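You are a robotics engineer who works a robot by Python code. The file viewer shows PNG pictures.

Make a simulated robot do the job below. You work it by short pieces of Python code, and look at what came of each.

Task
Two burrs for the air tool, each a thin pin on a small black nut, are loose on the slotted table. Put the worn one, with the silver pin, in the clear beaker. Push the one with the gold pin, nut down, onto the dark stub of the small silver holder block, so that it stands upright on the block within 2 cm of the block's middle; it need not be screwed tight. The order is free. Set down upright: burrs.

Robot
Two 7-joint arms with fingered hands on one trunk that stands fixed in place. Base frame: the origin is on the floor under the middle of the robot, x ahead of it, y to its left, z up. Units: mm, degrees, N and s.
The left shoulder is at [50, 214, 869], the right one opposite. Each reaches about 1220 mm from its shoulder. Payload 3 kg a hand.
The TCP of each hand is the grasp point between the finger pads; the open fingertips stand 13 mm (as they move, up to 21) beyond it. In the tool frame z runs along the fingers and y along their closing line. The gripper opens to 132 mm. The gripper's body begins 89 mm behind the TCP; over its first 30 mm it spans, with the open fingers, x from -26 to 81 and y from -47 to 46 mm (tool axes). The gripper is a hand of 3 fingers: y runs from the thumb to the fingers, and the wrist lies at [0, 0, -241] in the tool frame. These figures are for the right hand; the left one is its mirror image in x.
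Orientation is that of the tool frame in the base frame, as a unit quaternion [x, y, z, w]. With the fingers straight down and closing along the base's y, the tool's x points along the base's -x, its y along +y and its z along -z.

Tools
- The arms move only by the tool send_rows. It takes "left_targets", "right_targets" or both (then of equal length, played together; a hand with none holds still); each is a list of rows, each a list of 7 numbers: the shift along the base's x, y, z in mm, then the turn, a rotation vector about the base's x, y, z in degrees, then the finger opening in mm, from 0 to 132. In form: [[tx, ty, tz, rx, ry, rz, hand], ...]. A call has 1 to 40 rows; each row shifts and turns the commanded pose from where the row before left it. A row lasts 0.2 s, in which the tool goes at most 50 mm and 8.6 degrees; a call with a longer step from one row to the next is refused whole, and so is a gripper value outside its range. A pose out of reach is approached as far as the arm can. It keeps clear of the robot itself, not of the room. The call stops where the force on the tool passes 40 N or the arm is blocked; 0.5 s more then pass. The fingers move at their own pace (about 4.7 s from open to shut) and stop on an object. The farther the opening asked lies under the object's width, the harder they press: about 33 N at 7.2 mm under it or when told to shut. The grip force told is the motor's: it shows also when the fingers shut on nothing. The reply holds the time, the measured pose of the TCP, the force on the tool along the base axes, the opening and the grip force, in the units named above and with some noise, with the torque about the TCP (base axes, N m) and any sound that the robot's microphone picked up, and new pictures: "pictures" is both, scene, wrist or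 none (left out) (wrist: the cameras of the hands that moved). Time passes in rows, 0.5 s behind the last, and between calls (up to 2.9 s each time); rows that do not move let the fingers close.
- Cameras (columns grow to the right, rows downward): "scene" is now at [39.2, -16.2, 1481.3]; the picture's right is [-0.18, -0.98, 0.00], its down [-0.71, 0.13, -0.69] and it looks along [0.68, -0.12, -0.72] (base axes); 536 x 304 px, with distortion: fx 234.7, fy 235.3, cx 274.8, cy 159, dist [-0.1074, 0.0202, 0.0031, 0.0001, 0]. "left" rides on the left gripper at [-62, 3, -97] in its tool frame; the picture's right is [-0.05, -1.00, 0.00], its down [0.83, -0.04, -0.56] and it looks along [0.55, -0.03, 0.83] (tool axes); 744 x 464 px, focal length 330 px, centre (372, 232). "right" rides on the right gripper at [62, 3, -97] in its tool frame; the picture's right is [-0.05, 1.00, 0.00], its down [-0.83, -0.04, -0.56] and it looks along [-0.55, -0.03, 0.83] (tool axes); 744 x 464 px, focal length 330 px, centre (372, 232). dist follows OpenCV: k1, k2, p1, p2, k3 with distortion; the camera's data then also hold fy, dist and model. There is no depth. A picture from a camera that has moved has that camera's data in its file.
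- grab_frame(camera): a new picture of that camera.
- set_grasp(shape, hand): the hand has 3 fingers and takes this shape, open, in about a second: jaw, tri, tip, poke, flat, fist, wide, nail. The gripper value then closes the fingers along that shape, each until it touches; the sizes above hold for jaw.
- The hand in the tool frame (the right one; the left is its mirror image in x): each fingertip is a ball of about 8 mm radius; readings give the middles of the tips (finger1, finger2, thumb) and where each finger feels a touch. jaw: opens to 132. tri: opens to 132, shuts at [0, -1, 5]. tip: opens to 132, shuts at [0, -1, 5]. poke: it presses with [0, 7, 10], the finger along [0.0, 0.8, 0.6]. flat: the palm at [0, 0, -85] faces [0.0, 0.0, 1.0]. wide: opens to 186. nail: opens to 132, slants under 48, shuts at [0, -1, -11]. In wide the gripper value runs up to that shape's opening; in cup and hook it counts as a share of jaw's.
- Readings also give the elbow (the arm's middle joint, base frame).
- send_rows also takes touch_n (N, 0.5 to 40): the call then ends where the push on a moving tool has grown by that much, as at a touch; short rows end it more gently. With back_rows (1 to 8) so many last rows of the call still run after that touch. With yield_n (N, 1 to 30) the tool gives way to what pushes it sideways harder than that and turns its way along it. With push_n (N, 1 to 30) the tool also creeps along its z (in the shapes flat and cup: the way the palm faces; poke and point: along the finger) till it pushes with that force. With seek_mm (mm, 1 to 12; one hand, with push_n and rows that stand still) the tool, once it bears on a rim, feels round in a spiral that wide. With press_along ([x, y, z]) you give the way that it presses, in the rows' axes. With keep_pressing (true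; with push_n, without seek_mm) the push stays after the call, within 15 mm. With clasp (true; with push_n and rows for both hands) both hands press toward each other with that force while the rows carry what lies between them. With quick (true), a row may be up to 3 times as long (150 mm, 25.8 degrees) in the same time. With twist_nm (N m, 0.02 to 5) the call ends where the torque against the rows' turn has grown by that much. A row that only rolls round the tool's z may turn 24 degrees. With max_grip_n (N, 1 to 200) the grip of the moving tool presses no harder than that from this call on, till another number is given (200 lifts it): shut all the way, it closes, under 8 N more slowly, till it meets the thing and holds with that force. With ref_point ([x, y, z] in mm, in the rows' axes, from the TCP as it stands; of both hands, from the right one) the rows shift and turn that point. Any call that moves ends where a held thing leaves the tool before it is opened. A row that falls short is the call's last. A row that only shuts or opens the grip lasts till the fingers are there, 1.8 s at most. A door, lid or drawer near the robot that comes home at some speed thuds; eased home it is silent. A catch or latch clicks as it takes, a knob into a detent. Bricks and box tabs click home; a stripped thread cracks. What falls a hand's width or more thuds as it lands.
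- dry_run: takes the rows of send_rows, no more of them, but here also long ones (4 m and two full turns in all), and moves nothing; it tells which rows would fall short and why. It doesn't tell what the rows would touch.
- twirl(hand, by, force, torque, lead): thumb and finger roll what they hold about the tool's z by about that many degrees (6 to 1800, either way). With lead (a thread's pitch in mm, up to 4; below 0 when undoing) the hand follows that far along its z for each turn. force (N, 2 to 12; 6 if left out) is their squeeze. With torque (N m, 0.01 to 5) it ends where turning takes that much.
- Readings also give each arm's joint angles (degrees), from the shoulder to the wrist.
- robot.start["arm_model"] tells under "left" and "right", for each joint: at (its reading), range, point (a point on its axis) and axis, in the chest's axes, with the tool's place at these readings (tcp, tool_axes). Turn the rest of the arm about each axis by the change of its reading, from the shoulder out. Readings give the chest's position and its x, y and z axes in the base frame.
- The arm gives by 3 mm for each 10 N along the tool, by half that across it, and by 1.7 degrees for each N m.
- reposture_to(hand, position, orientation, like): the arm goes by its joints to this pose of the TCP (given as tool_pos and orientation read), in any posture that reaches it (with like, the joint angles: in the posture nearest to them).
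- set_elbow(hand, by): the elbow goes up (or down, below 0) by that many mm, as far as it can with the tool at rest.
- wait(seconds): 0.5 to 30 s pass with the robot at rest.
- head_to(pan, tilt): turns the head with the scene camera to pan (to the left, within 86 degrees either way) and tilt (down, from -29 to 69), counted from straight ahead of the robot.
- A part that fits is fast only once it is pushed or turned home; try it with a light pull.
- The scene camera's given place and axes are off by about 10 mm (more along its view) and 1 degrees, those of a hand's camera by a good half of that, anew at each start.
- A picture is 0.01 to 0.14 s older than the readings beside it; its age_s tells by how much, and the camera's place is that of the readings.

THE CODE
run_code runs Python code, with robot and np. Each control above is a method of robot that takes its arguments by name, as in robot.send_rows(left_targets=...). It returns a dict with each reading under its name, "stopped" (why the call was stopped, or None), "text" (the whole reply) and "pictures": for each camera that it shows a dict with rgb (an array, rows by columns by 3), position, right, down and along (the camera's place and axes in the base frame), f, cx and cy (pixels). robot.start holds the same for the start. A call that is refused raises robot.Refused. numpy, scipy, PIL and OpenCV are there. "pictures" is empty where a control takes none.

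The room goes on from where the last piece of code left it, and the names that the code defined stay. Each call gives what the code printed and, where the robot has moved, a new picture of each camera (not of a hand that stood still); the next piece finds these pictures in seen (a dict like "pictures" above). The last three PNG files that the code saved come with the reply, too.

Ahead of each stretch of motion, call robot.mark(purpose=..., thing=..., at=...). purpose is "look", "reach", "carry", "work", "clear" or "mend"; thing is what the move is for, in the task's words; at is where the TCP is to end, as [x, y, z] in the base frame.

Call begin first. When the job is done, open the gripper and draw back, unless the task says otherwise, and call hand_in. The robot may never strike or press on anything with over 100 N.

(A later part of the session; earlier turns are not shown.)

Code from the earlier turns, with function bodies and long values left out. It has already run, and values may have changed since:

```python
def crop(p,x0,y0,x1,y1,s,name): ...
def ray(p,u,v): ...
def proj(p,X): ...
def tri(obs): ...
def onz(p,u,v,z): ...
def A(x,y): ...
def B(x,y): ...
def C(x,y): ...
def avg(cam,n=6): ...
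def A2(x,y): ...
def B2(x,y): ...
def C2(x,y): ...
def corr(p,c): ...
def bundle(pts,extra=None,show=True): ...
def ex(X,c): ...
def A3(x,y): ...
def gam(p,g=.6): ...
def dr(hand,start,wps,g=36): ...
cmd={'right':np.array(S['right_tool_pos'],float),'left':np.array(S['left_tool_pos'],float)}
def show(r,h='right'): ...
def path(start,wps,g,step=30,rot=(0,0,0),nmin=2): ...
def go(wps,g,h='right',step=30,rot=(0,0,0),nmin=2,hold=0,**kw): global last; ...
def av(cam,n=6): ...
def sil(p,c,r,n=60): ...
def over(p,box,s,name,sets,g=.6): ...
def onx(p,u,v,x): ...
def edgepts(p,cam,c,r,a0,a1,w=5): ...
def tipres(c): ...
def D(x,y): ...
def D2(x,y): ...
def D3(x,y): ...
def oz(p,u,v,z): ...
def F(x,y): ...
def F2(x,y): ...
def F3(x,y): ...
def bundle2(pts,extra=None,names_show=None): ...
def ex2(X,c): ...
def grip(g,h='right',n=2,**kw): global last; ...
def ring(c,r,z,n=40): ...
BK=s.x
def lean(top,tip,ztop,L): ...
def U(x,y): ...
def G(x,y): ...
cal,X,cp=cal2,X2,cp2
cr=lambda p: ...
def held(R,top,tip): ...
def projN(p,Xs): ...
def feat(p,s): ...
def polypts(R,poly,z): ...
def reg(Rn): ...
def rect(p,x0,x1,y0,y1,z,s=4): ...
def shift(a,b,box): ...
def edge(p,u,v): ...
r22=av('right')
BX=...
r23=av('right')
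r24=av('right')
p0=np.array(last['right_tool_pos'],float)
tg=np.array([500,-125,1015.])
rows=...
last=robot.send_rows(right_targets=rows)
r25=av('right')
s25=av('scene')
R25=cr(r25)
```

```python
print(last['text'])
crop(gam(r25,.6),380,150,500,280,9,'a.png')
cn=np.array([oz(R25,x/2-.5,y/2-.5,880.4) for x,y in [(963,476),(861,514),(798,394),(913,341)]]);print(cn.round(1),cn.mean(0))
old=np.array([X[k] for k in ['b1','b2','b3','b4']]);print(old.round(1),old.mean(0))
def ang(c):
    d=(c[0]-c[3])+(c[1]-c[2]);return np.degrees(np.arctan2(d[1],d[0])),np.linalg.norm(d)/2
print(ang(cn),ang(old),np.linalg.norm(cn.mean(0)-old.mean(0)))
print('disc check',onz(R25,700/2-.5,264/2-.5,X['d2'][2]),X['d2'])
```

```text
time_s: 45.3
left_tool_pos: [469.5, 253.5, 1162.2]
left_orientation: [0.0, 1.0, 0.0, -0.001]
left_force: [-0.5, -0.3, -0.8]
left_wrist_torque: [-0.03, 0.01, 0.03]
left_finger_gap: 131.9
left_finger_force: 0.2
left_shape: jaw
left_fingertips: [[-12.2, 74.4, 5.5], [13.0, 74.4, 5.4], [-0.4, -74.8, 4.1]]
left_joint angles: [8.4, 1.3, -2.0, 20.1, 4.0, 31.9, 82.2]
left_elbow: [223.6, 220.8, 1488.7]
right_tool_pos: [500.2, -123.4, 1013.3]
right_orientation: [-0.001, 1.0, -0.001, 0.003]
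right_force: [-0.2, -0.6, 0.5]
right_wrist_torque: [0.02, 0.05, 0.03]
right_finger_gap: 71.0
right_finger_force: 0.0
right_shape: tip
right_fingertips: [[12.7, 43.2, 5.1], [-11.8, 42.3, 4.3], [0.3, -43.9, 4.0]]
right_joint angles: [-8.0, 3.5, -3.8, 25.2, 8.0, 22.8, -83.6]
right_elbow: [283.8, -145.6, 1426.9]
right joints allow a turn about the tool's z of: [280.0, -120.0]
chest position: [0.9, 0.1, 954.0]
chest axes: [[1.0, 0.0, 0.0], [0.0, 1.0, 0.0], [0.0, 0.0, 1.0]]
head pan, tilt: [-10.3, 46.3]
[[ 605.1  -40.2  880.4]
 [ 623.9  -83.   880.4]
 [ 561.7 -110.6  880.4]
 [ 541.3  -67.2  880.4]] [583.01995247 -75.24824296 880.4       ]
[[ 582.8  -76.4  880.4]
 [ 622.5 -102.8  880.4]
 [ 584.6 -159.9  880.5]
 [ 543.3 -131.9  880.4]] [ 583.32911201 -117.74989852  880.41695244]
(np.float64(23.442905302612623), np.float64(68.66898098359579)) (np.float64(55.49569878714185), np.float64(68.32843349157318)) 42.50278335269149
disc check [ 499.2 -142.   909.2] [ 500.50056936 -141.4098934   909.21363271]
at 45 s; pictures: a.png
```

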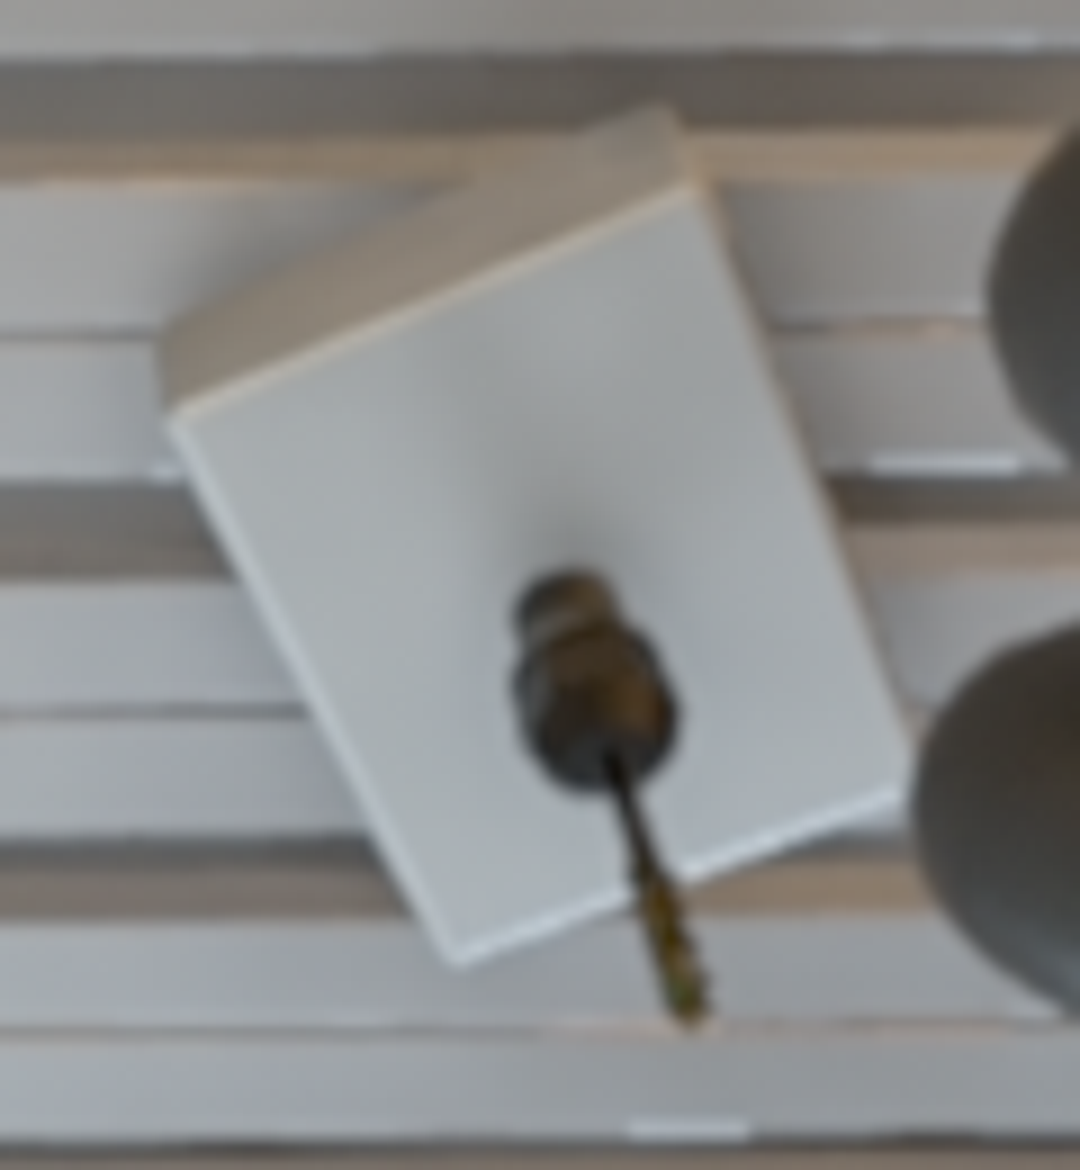

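```python
bc=cn.mean(0)+[1,0.5,0]
robot.mark(purpose='mend',thing='small silver holder block',at=[float(bc[0]),float(bc[1]),878])
go([(560,-88,990),(bc[0],bc[1],955),(bc[0]+.01,bc[1],905)],68,step=26,rot=(0,0,23.4),max_grip_n=200)
r26=av('right');R26=cr(r26)
over(r26,(220,60,560,330),4,'a.png',[[proj(R26,q) for q in cn]])
```

```text
stopped: None t 47.6
right_tool_pos: [583.9, -73.9, 904.9]
right_orientation: [-0.203, 0.979, -0.002, 0.001]
right_force: [-0.2, 0.4, 0.4]
right_wrist_torque: [0.05, 0.0, -0.03]
right_finger_gap: 67.4
right_finger_force: 0.0
right_shape: tip
right_fingertips: [[11.8, 41.6, 4.4], [-12.3, 40.7, 4.6], [-0.6, -42.9, 2.9]]
right_joint angles: [-12.6, 9.8, -2.3, 23.0, 4.5, 19.4, -100.9]
right_elbow: [393.2, -112.9, 1348.3]
right joints allow a turn about the tool's z of: [290.0, -90.0]
at 48 s; pictures: scene, right, a.png
```

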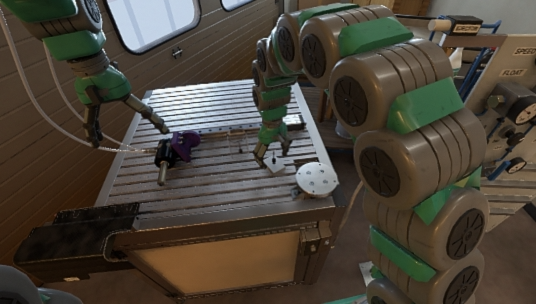

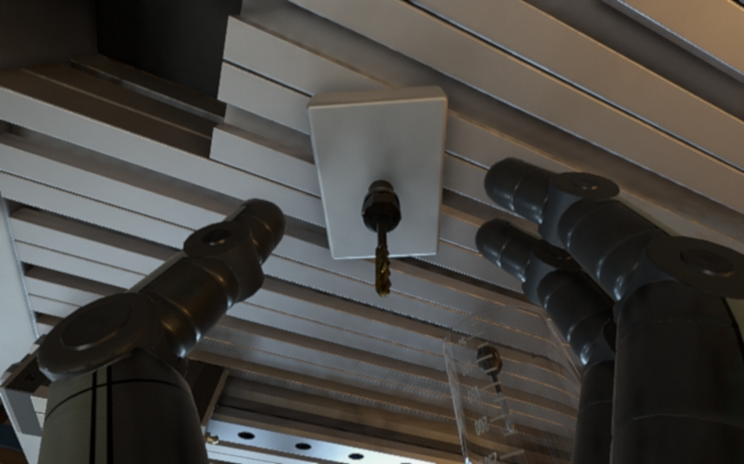

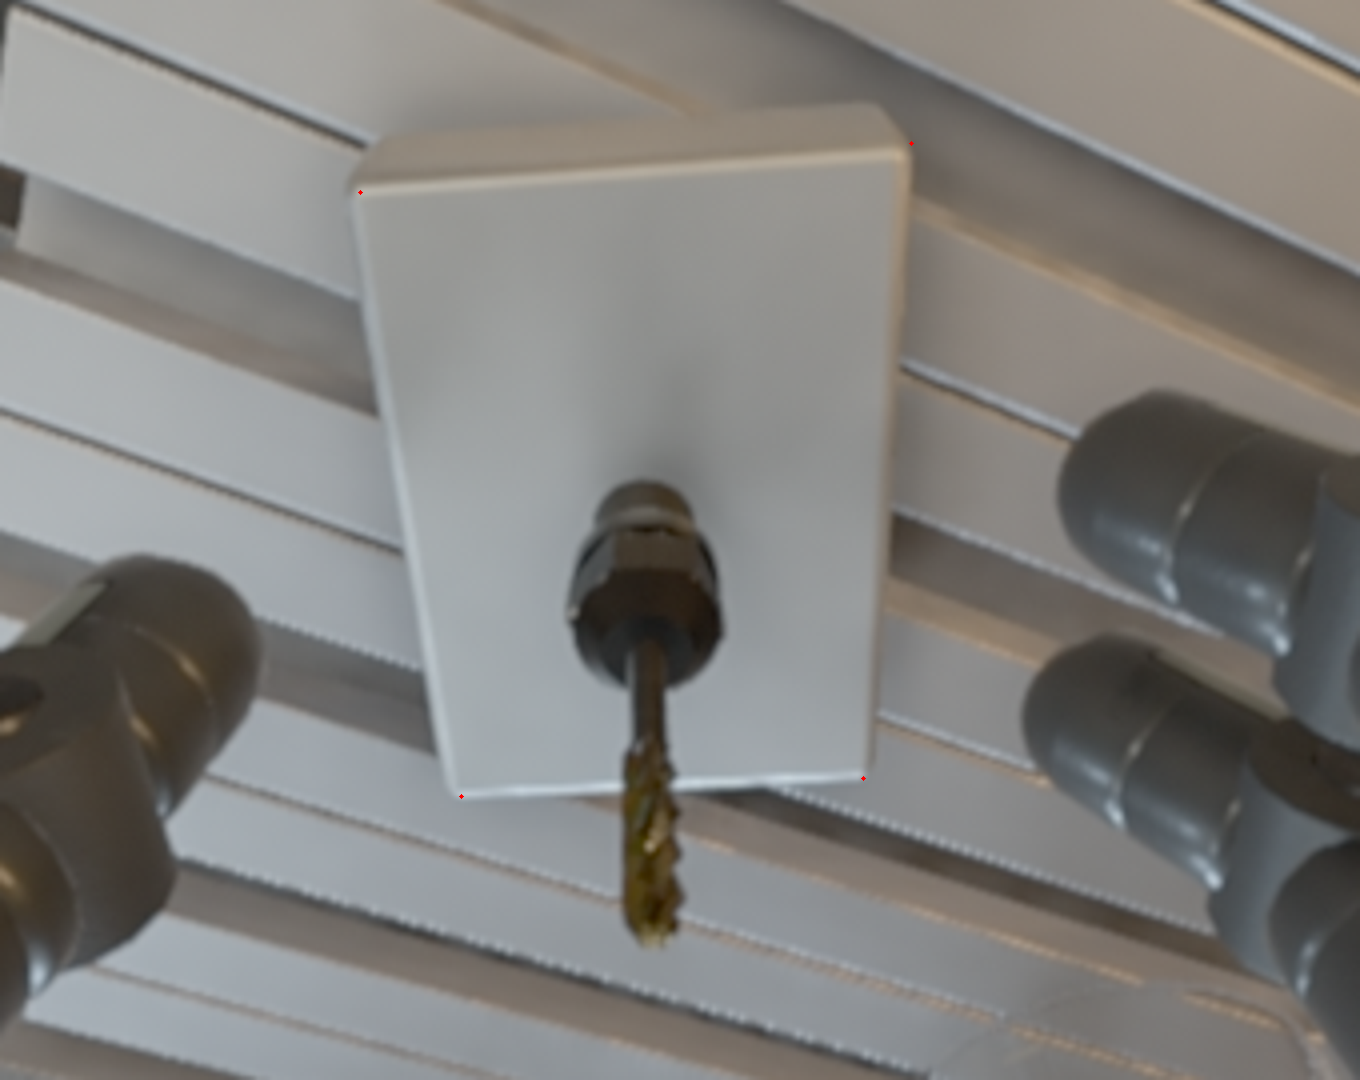

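```python
go([(bc[0]-1.5,bc[1]-1,877.5)],60,step=11,touch_n=4)
grip(40,n=3,max_grip_n=8)
```

```text
stopped: None t 49.2
right_tool_pos: [583.9, -74.6, 876.5]
right_orientation: [-0.203, 0.979, -0.002, 0.001]
right_force: [-0.2, -0.3, 0.4]
right_wrist_torque: [0.01, 0.0, -0.02]
right_finger_gap: 59.4
right_finger_force: 0.1
right_shape: tip
right_fingertips: [[12.7, 38.3, 5.0], [-11.4, 37.0, 5.5], [-0.6, -38.8, 3.8]]
right_joint angles: [-12.9, 10.4, -2.1, 23.8, 4.3, 17.9, -100.8]
right_elbow: [405.1, -113.9, 1334.5]
right joints allow a turn about the tool's z of: [290.0, -90.0]
stopped: None t 50.7
right_tool_pos: [583.7, -74.6, 876.5]
right_orientation: [-0.203, 0.979, -0.001, 0.0]
right_force: [0.6, 0.1, -0.2]
right_mean force: [0.14, 0.3, -0.03]
right_wrist_torque: [0.04, 0.03, 0.01]
right_finger_gap: 46.6
right_finger_force: 7.4
right_shape: tip
right_fingertips: [[12.1, 30.9, 5.3], [-12.1, 31.0, 5.0], [-0.3, -32.1, 4.1]]
right_touch: [[10.9, 24.5, 5.1], [-12.0, 25.1, 5.3], [0.0, -25.1, 3.8]]
right_joint angles: [-12.9, 10.4, -2.1, 23.8, 4.3, 17.9, -100.9]
right_elbow: [405.1, -113.9, 1334.5]
right joints allow a turn about the tool's z of: [290.0, -90.0]
at 51 s; pictures: scene, right
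```

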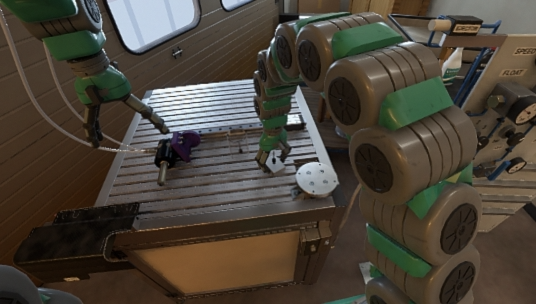

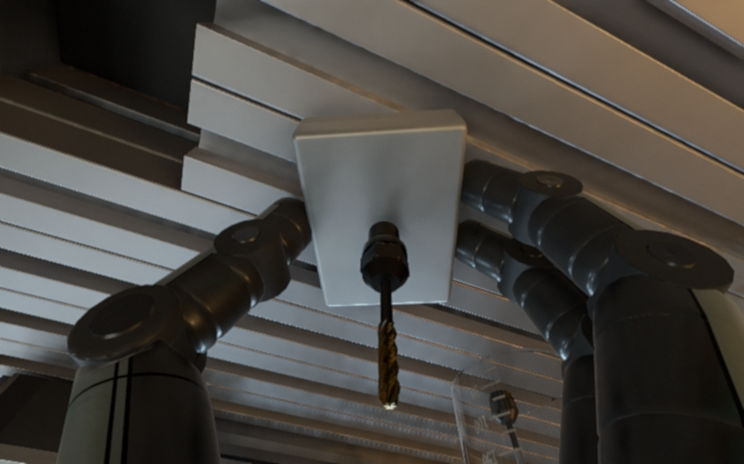

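```python
p0=cmd['right'].copy();tg=p0+[0,-41,0]
robot.mark(purpose='mend',thing='small silver holder block',at=tg.tolist())
rows=[[0,0,3,0,0,0,40],[0,-1,3,0,0,0,40]]+path(p0+[0,-1,6],[tg+[0,0,5]],40,step=8,rot=(0,0,32))+[[0,0,-2,0,0,0,40],[0,0,-2,0,0,0,40],[0,0,-1.2,0,0,0,40]]+[[0,0,0,0,0,0,40]]*2
last=robot.send_rows(right_targets=rows);show(last);cmd['right']=tg
r27=av('right');R27=cr(r27)
over(r27,(220,70,560,430),3,'a.png',[[proj(R27,q) for q in old]])
```

```text
stopped: None t 53.6
right_tool_pos: [582.1, -116.1, 877.1]
right_orientation: [-0.463, 0.886, -0.001, 0.0]
right_force: [0.7, 0.2, -0.8]
right_mean force: [0.43, -0.39, -1.36]
right_wrist_torque: [-0.02, 0.0, -0.01]
right_finger_gap: 46.4
right_finger_force: 8.0
right_shape: tip
right_fingertips: [[12.1, 30.9, 5.3], [-12.1, 31.0, 5.0], [-0.3, -32.1, 4.1]]
right_touch: [[11.7, 24.7, 5.4], [-11.6, 24.7, 5.2], [0.0, -24.9, 3.8]]
right_joint angles: [-13.9, 10.0, 4.1, 24.3, -9.0, 17.6, -130.0]
right_elbow: [408.1, -164.4, 1335.4]
right joints allow a turn about the tool's z of: [330.0, -50.0]
at 54 s; pictures: scene, right, a.png
```

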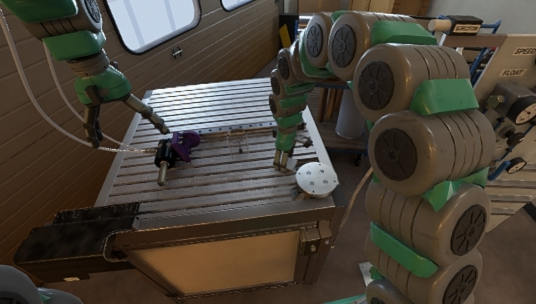

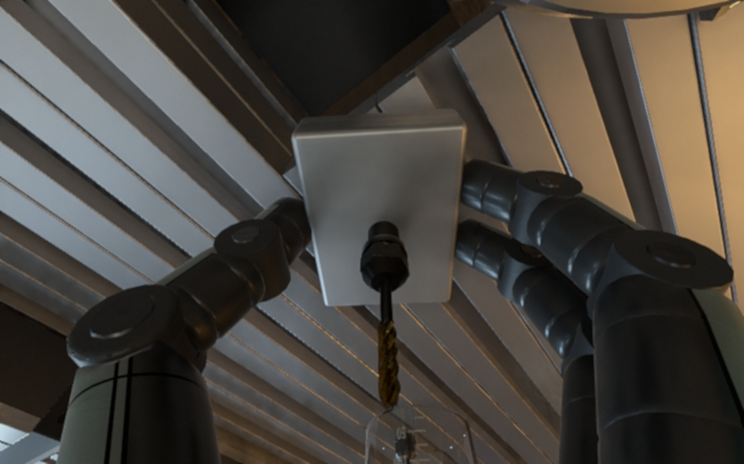

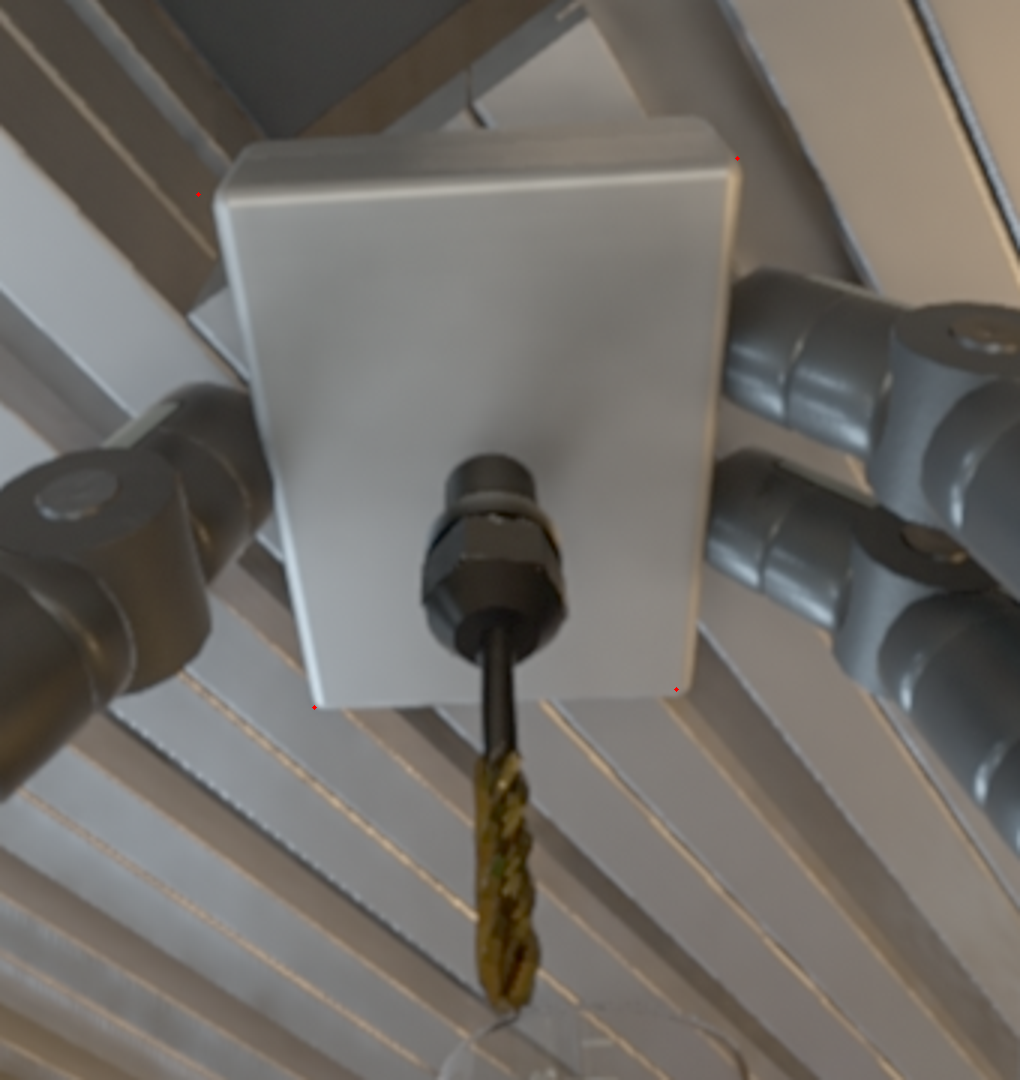

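```python
last=robot.send_rows(right_targets=[[0,0,-1.1,0,0,0,40]]);show(last);cmd['right']=cmd['right']+[0,0,-1.1]
robot.mark(purpose='clear',thing='small silver holder block',at=[500,-120,1030])
grip(68,n=1)
```

```text
stopped: None t 54.2
right_tool_pos: [582.2, -116.0, 876.6]
right_orientation: [-0.463, 0.886, -0.001, 0.0]
right_force: [0.4, -0.5, 1.8]
right_wrist_torque: [0.03, 0.04, -0.01]
right_finger_gap: 46.4
right_finger_force: 7.9
right_shape: tip
right_fingertips: [[12.1, 30.9, 5.3], [-12.1, 31.0, 5.0], [-0.3, -32.1, 4.1]]
right_touch: [[10.7, 25.0, 5.0], [-12.3, 25.6, 4.7], [-0.2, -24.6, 3.5]]
right_joint angles: [-13.9, 10.0, 4.1, 24.4, -9.0, 17.6, -130.0]
right_elbow: [408.1, -164.4, 1335.4]
right joints allow a turn about the tool's z of: [330.0, -50.0]
stopped: None t 56.4
right_tool_pos: [582.2, -116.1, 877.1]
right_orientation: [-0.463, 0.886, -0.001, 0.0]
right_force: [-0.5, 0.3, 0.2]
right_mean force: [-0.1, 0.01, -0.28]
right_wrist_torque: [-0.01, 0.01, -0.01]
right_finger_gap: 66.9
right_finger_force: 0.1
right_shape: tip
right_fingertips: [[11.4, 41.6, 4.9], [-12.0, 41.5, 4.5], [0.6, -42.9, 4.0]]
right_joint angles: [-13.9, 10.0, 4.1, 24.3, -9.0, 17.6, -130.0]
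right_elbow: [408.1, -164.4, 1335.4]
right joints allow a turn about the tool's z of: [330.0, -50.0]
at 56 s; pictures: scene, right
```

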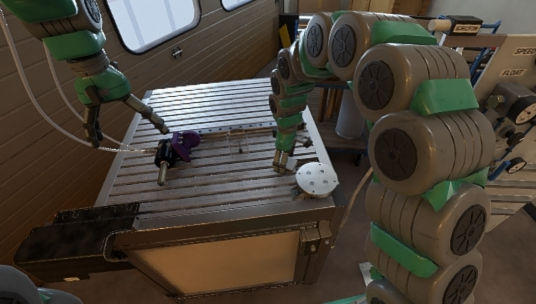

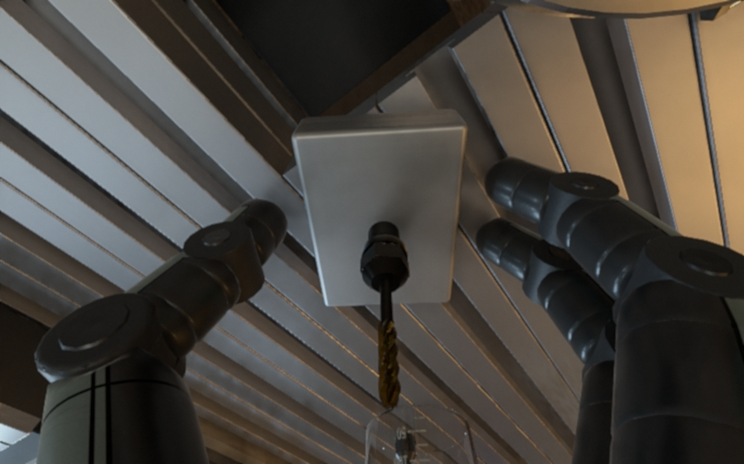

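```python
p0=cmd['right'].copy();tg=np.array([490,-70,1030.])
robot.mark(purpose='clear',thing='small silver holder block',at=tg.tolist())
rows=[[0,0,z,0,0,0,110] for z in (10,18,24,24)]+path(p0+[0,0,76],[p0+[-10,5,104],tg],110,step=24,rot=(0,0,-40))
last=robot.send_rows(right_targets=rows,max_grip_n=200);show(last);cmd['right']=tg
r28=av('right');s28=av('scene');R28=cr(r28)
over(r28,(0,0,744,464),2,'a.png',[[proj(R28,q) for q in old],[proj(R28,q) for q in ring(BK[:2],BK[3],BK[2],16)]])
c=proj(R28,[583,-117,895]).astype(int)
over(r28,(c[0]-65,c[1]-65,c[0]+65,c[1]+65),8,'c.png',[[proj(R28,q) for q in old],[proj(R28,[583,-116.5,z]) for z in (880.4,938)]])
crop(gam(s28,.7),200,110,350,215,8,'b.png')
```

```text
stopped: None t 59.2
right_tool_pos: [489.5, -69.4, 1026.3]
right_orientation: [-0.132, 0.991, -0.002, 0.002]
right_force: [0.1, -0.6, 0.1]
right_wrist_torque: [0.05, 0.0, -0.01]
right_finger_gap: 106.9
right_finger_force: 0.0
right_shape: tip
right_fingertips: [[12.0, 62.8, 5.7], [-11.9, 61.4, 5.2], [0.4, -63.3, 3.8]]
right_joint angles: [-15.4, 3.5, -3.1, 24.5, 6.2, 23.7, -90.6]
right_elbow: [275.5, -125.5, 1435.1]
right joints allow a turn about the tool's z of: [290.0, -110.0]
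at 59 s; pictures: scene, right, a.png, c.png, b.png
```

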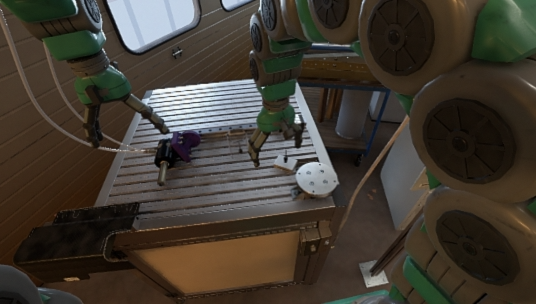

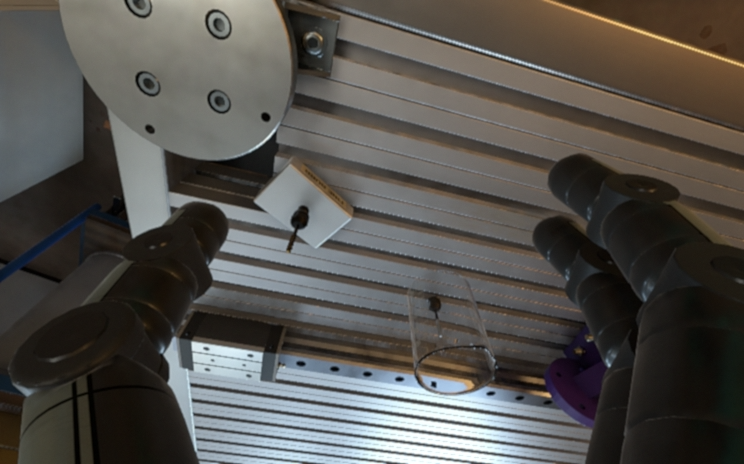

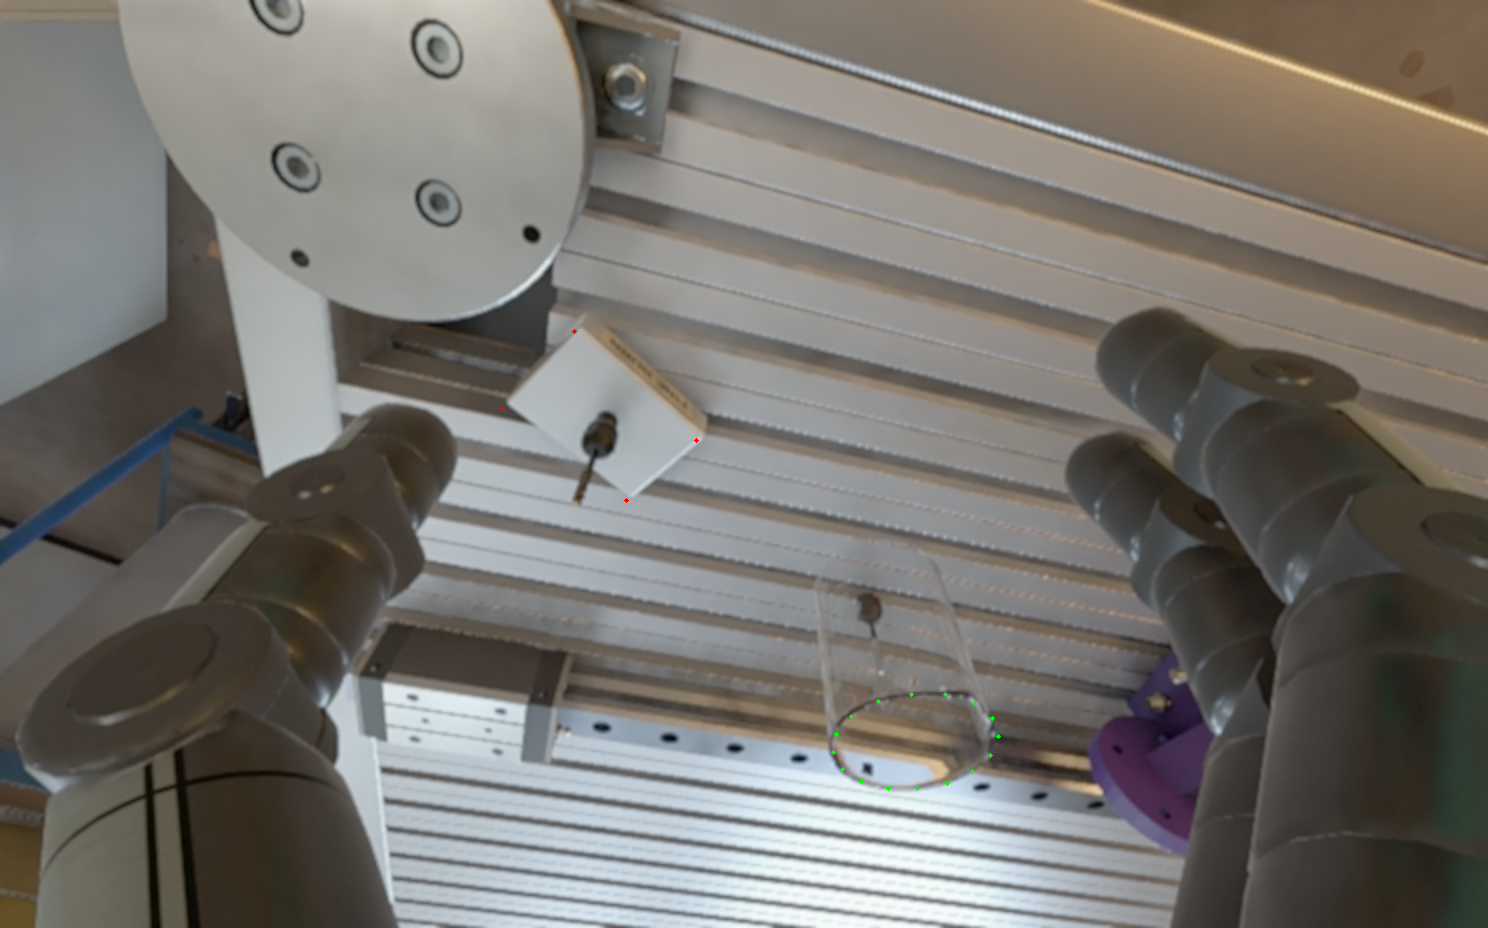

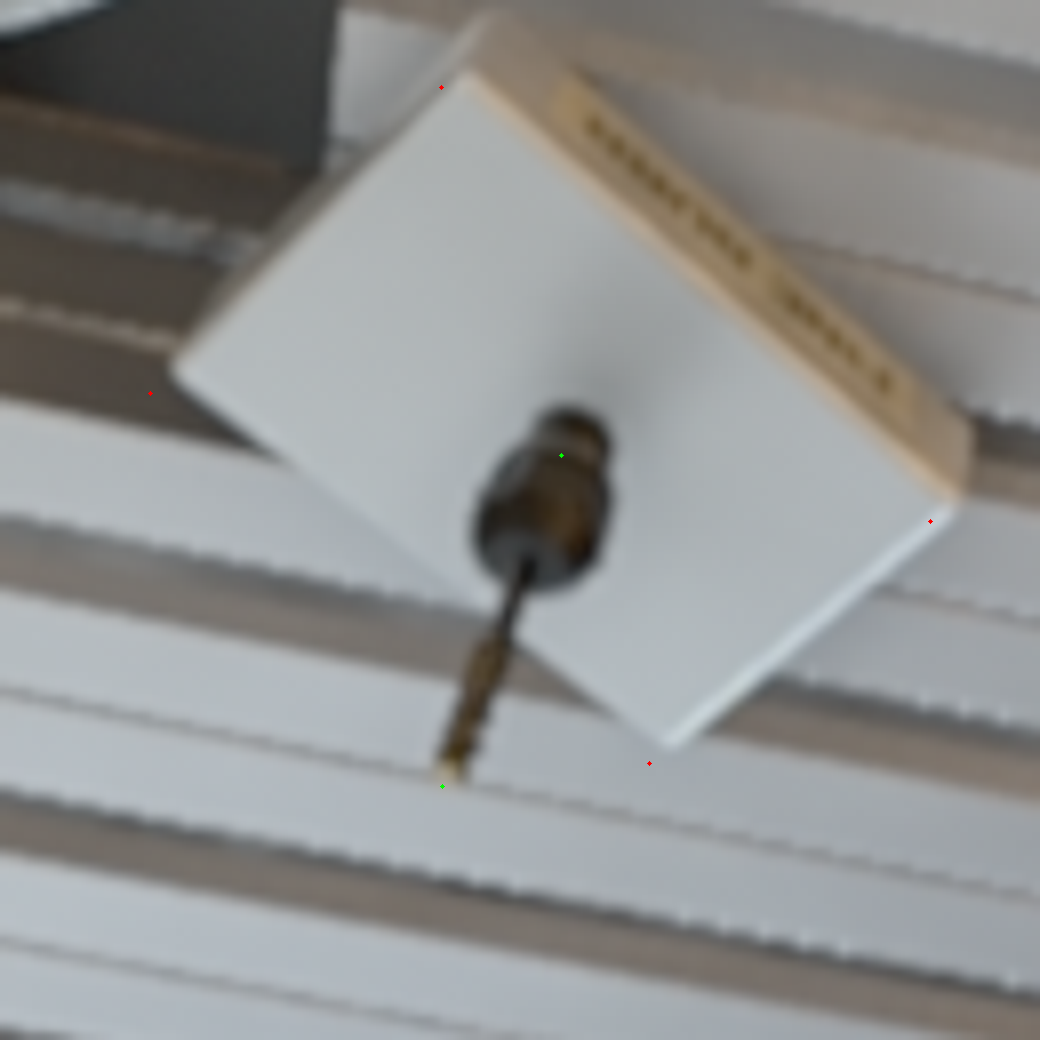

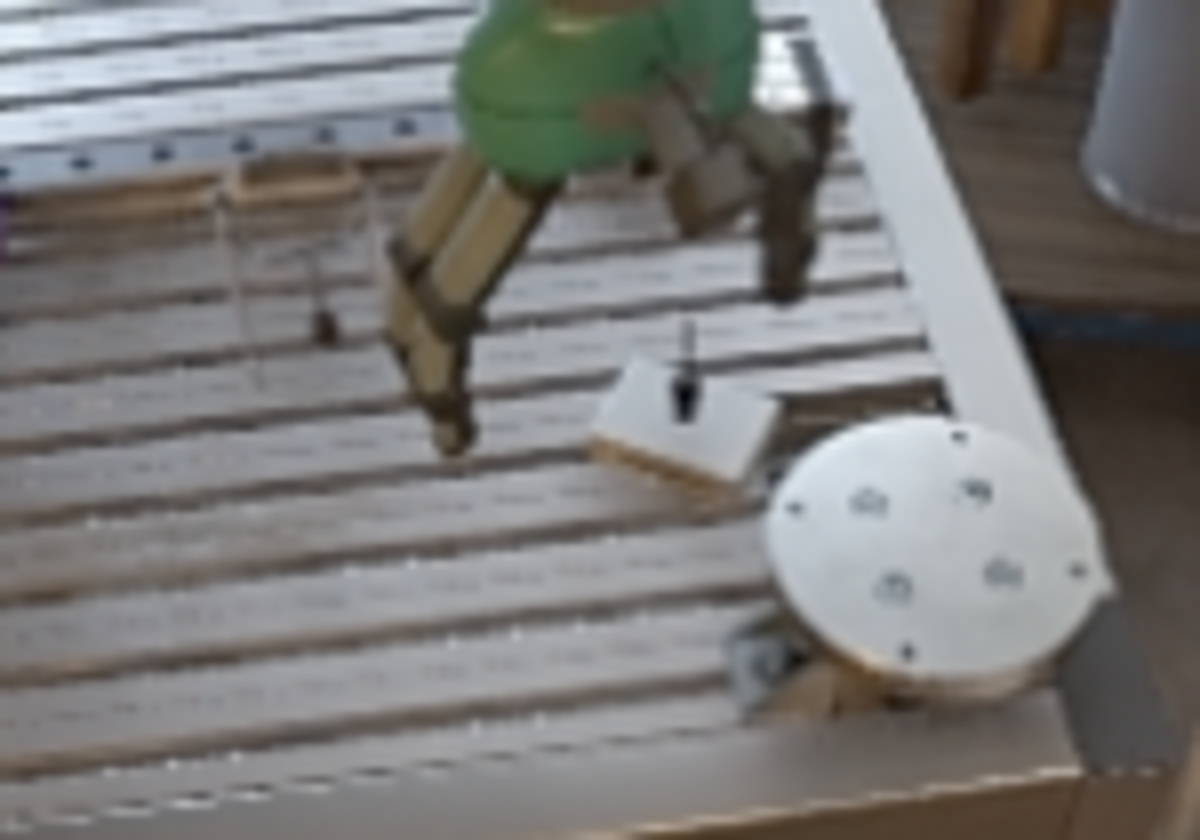

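Request:
hand_in()

```text
Handed in.
```

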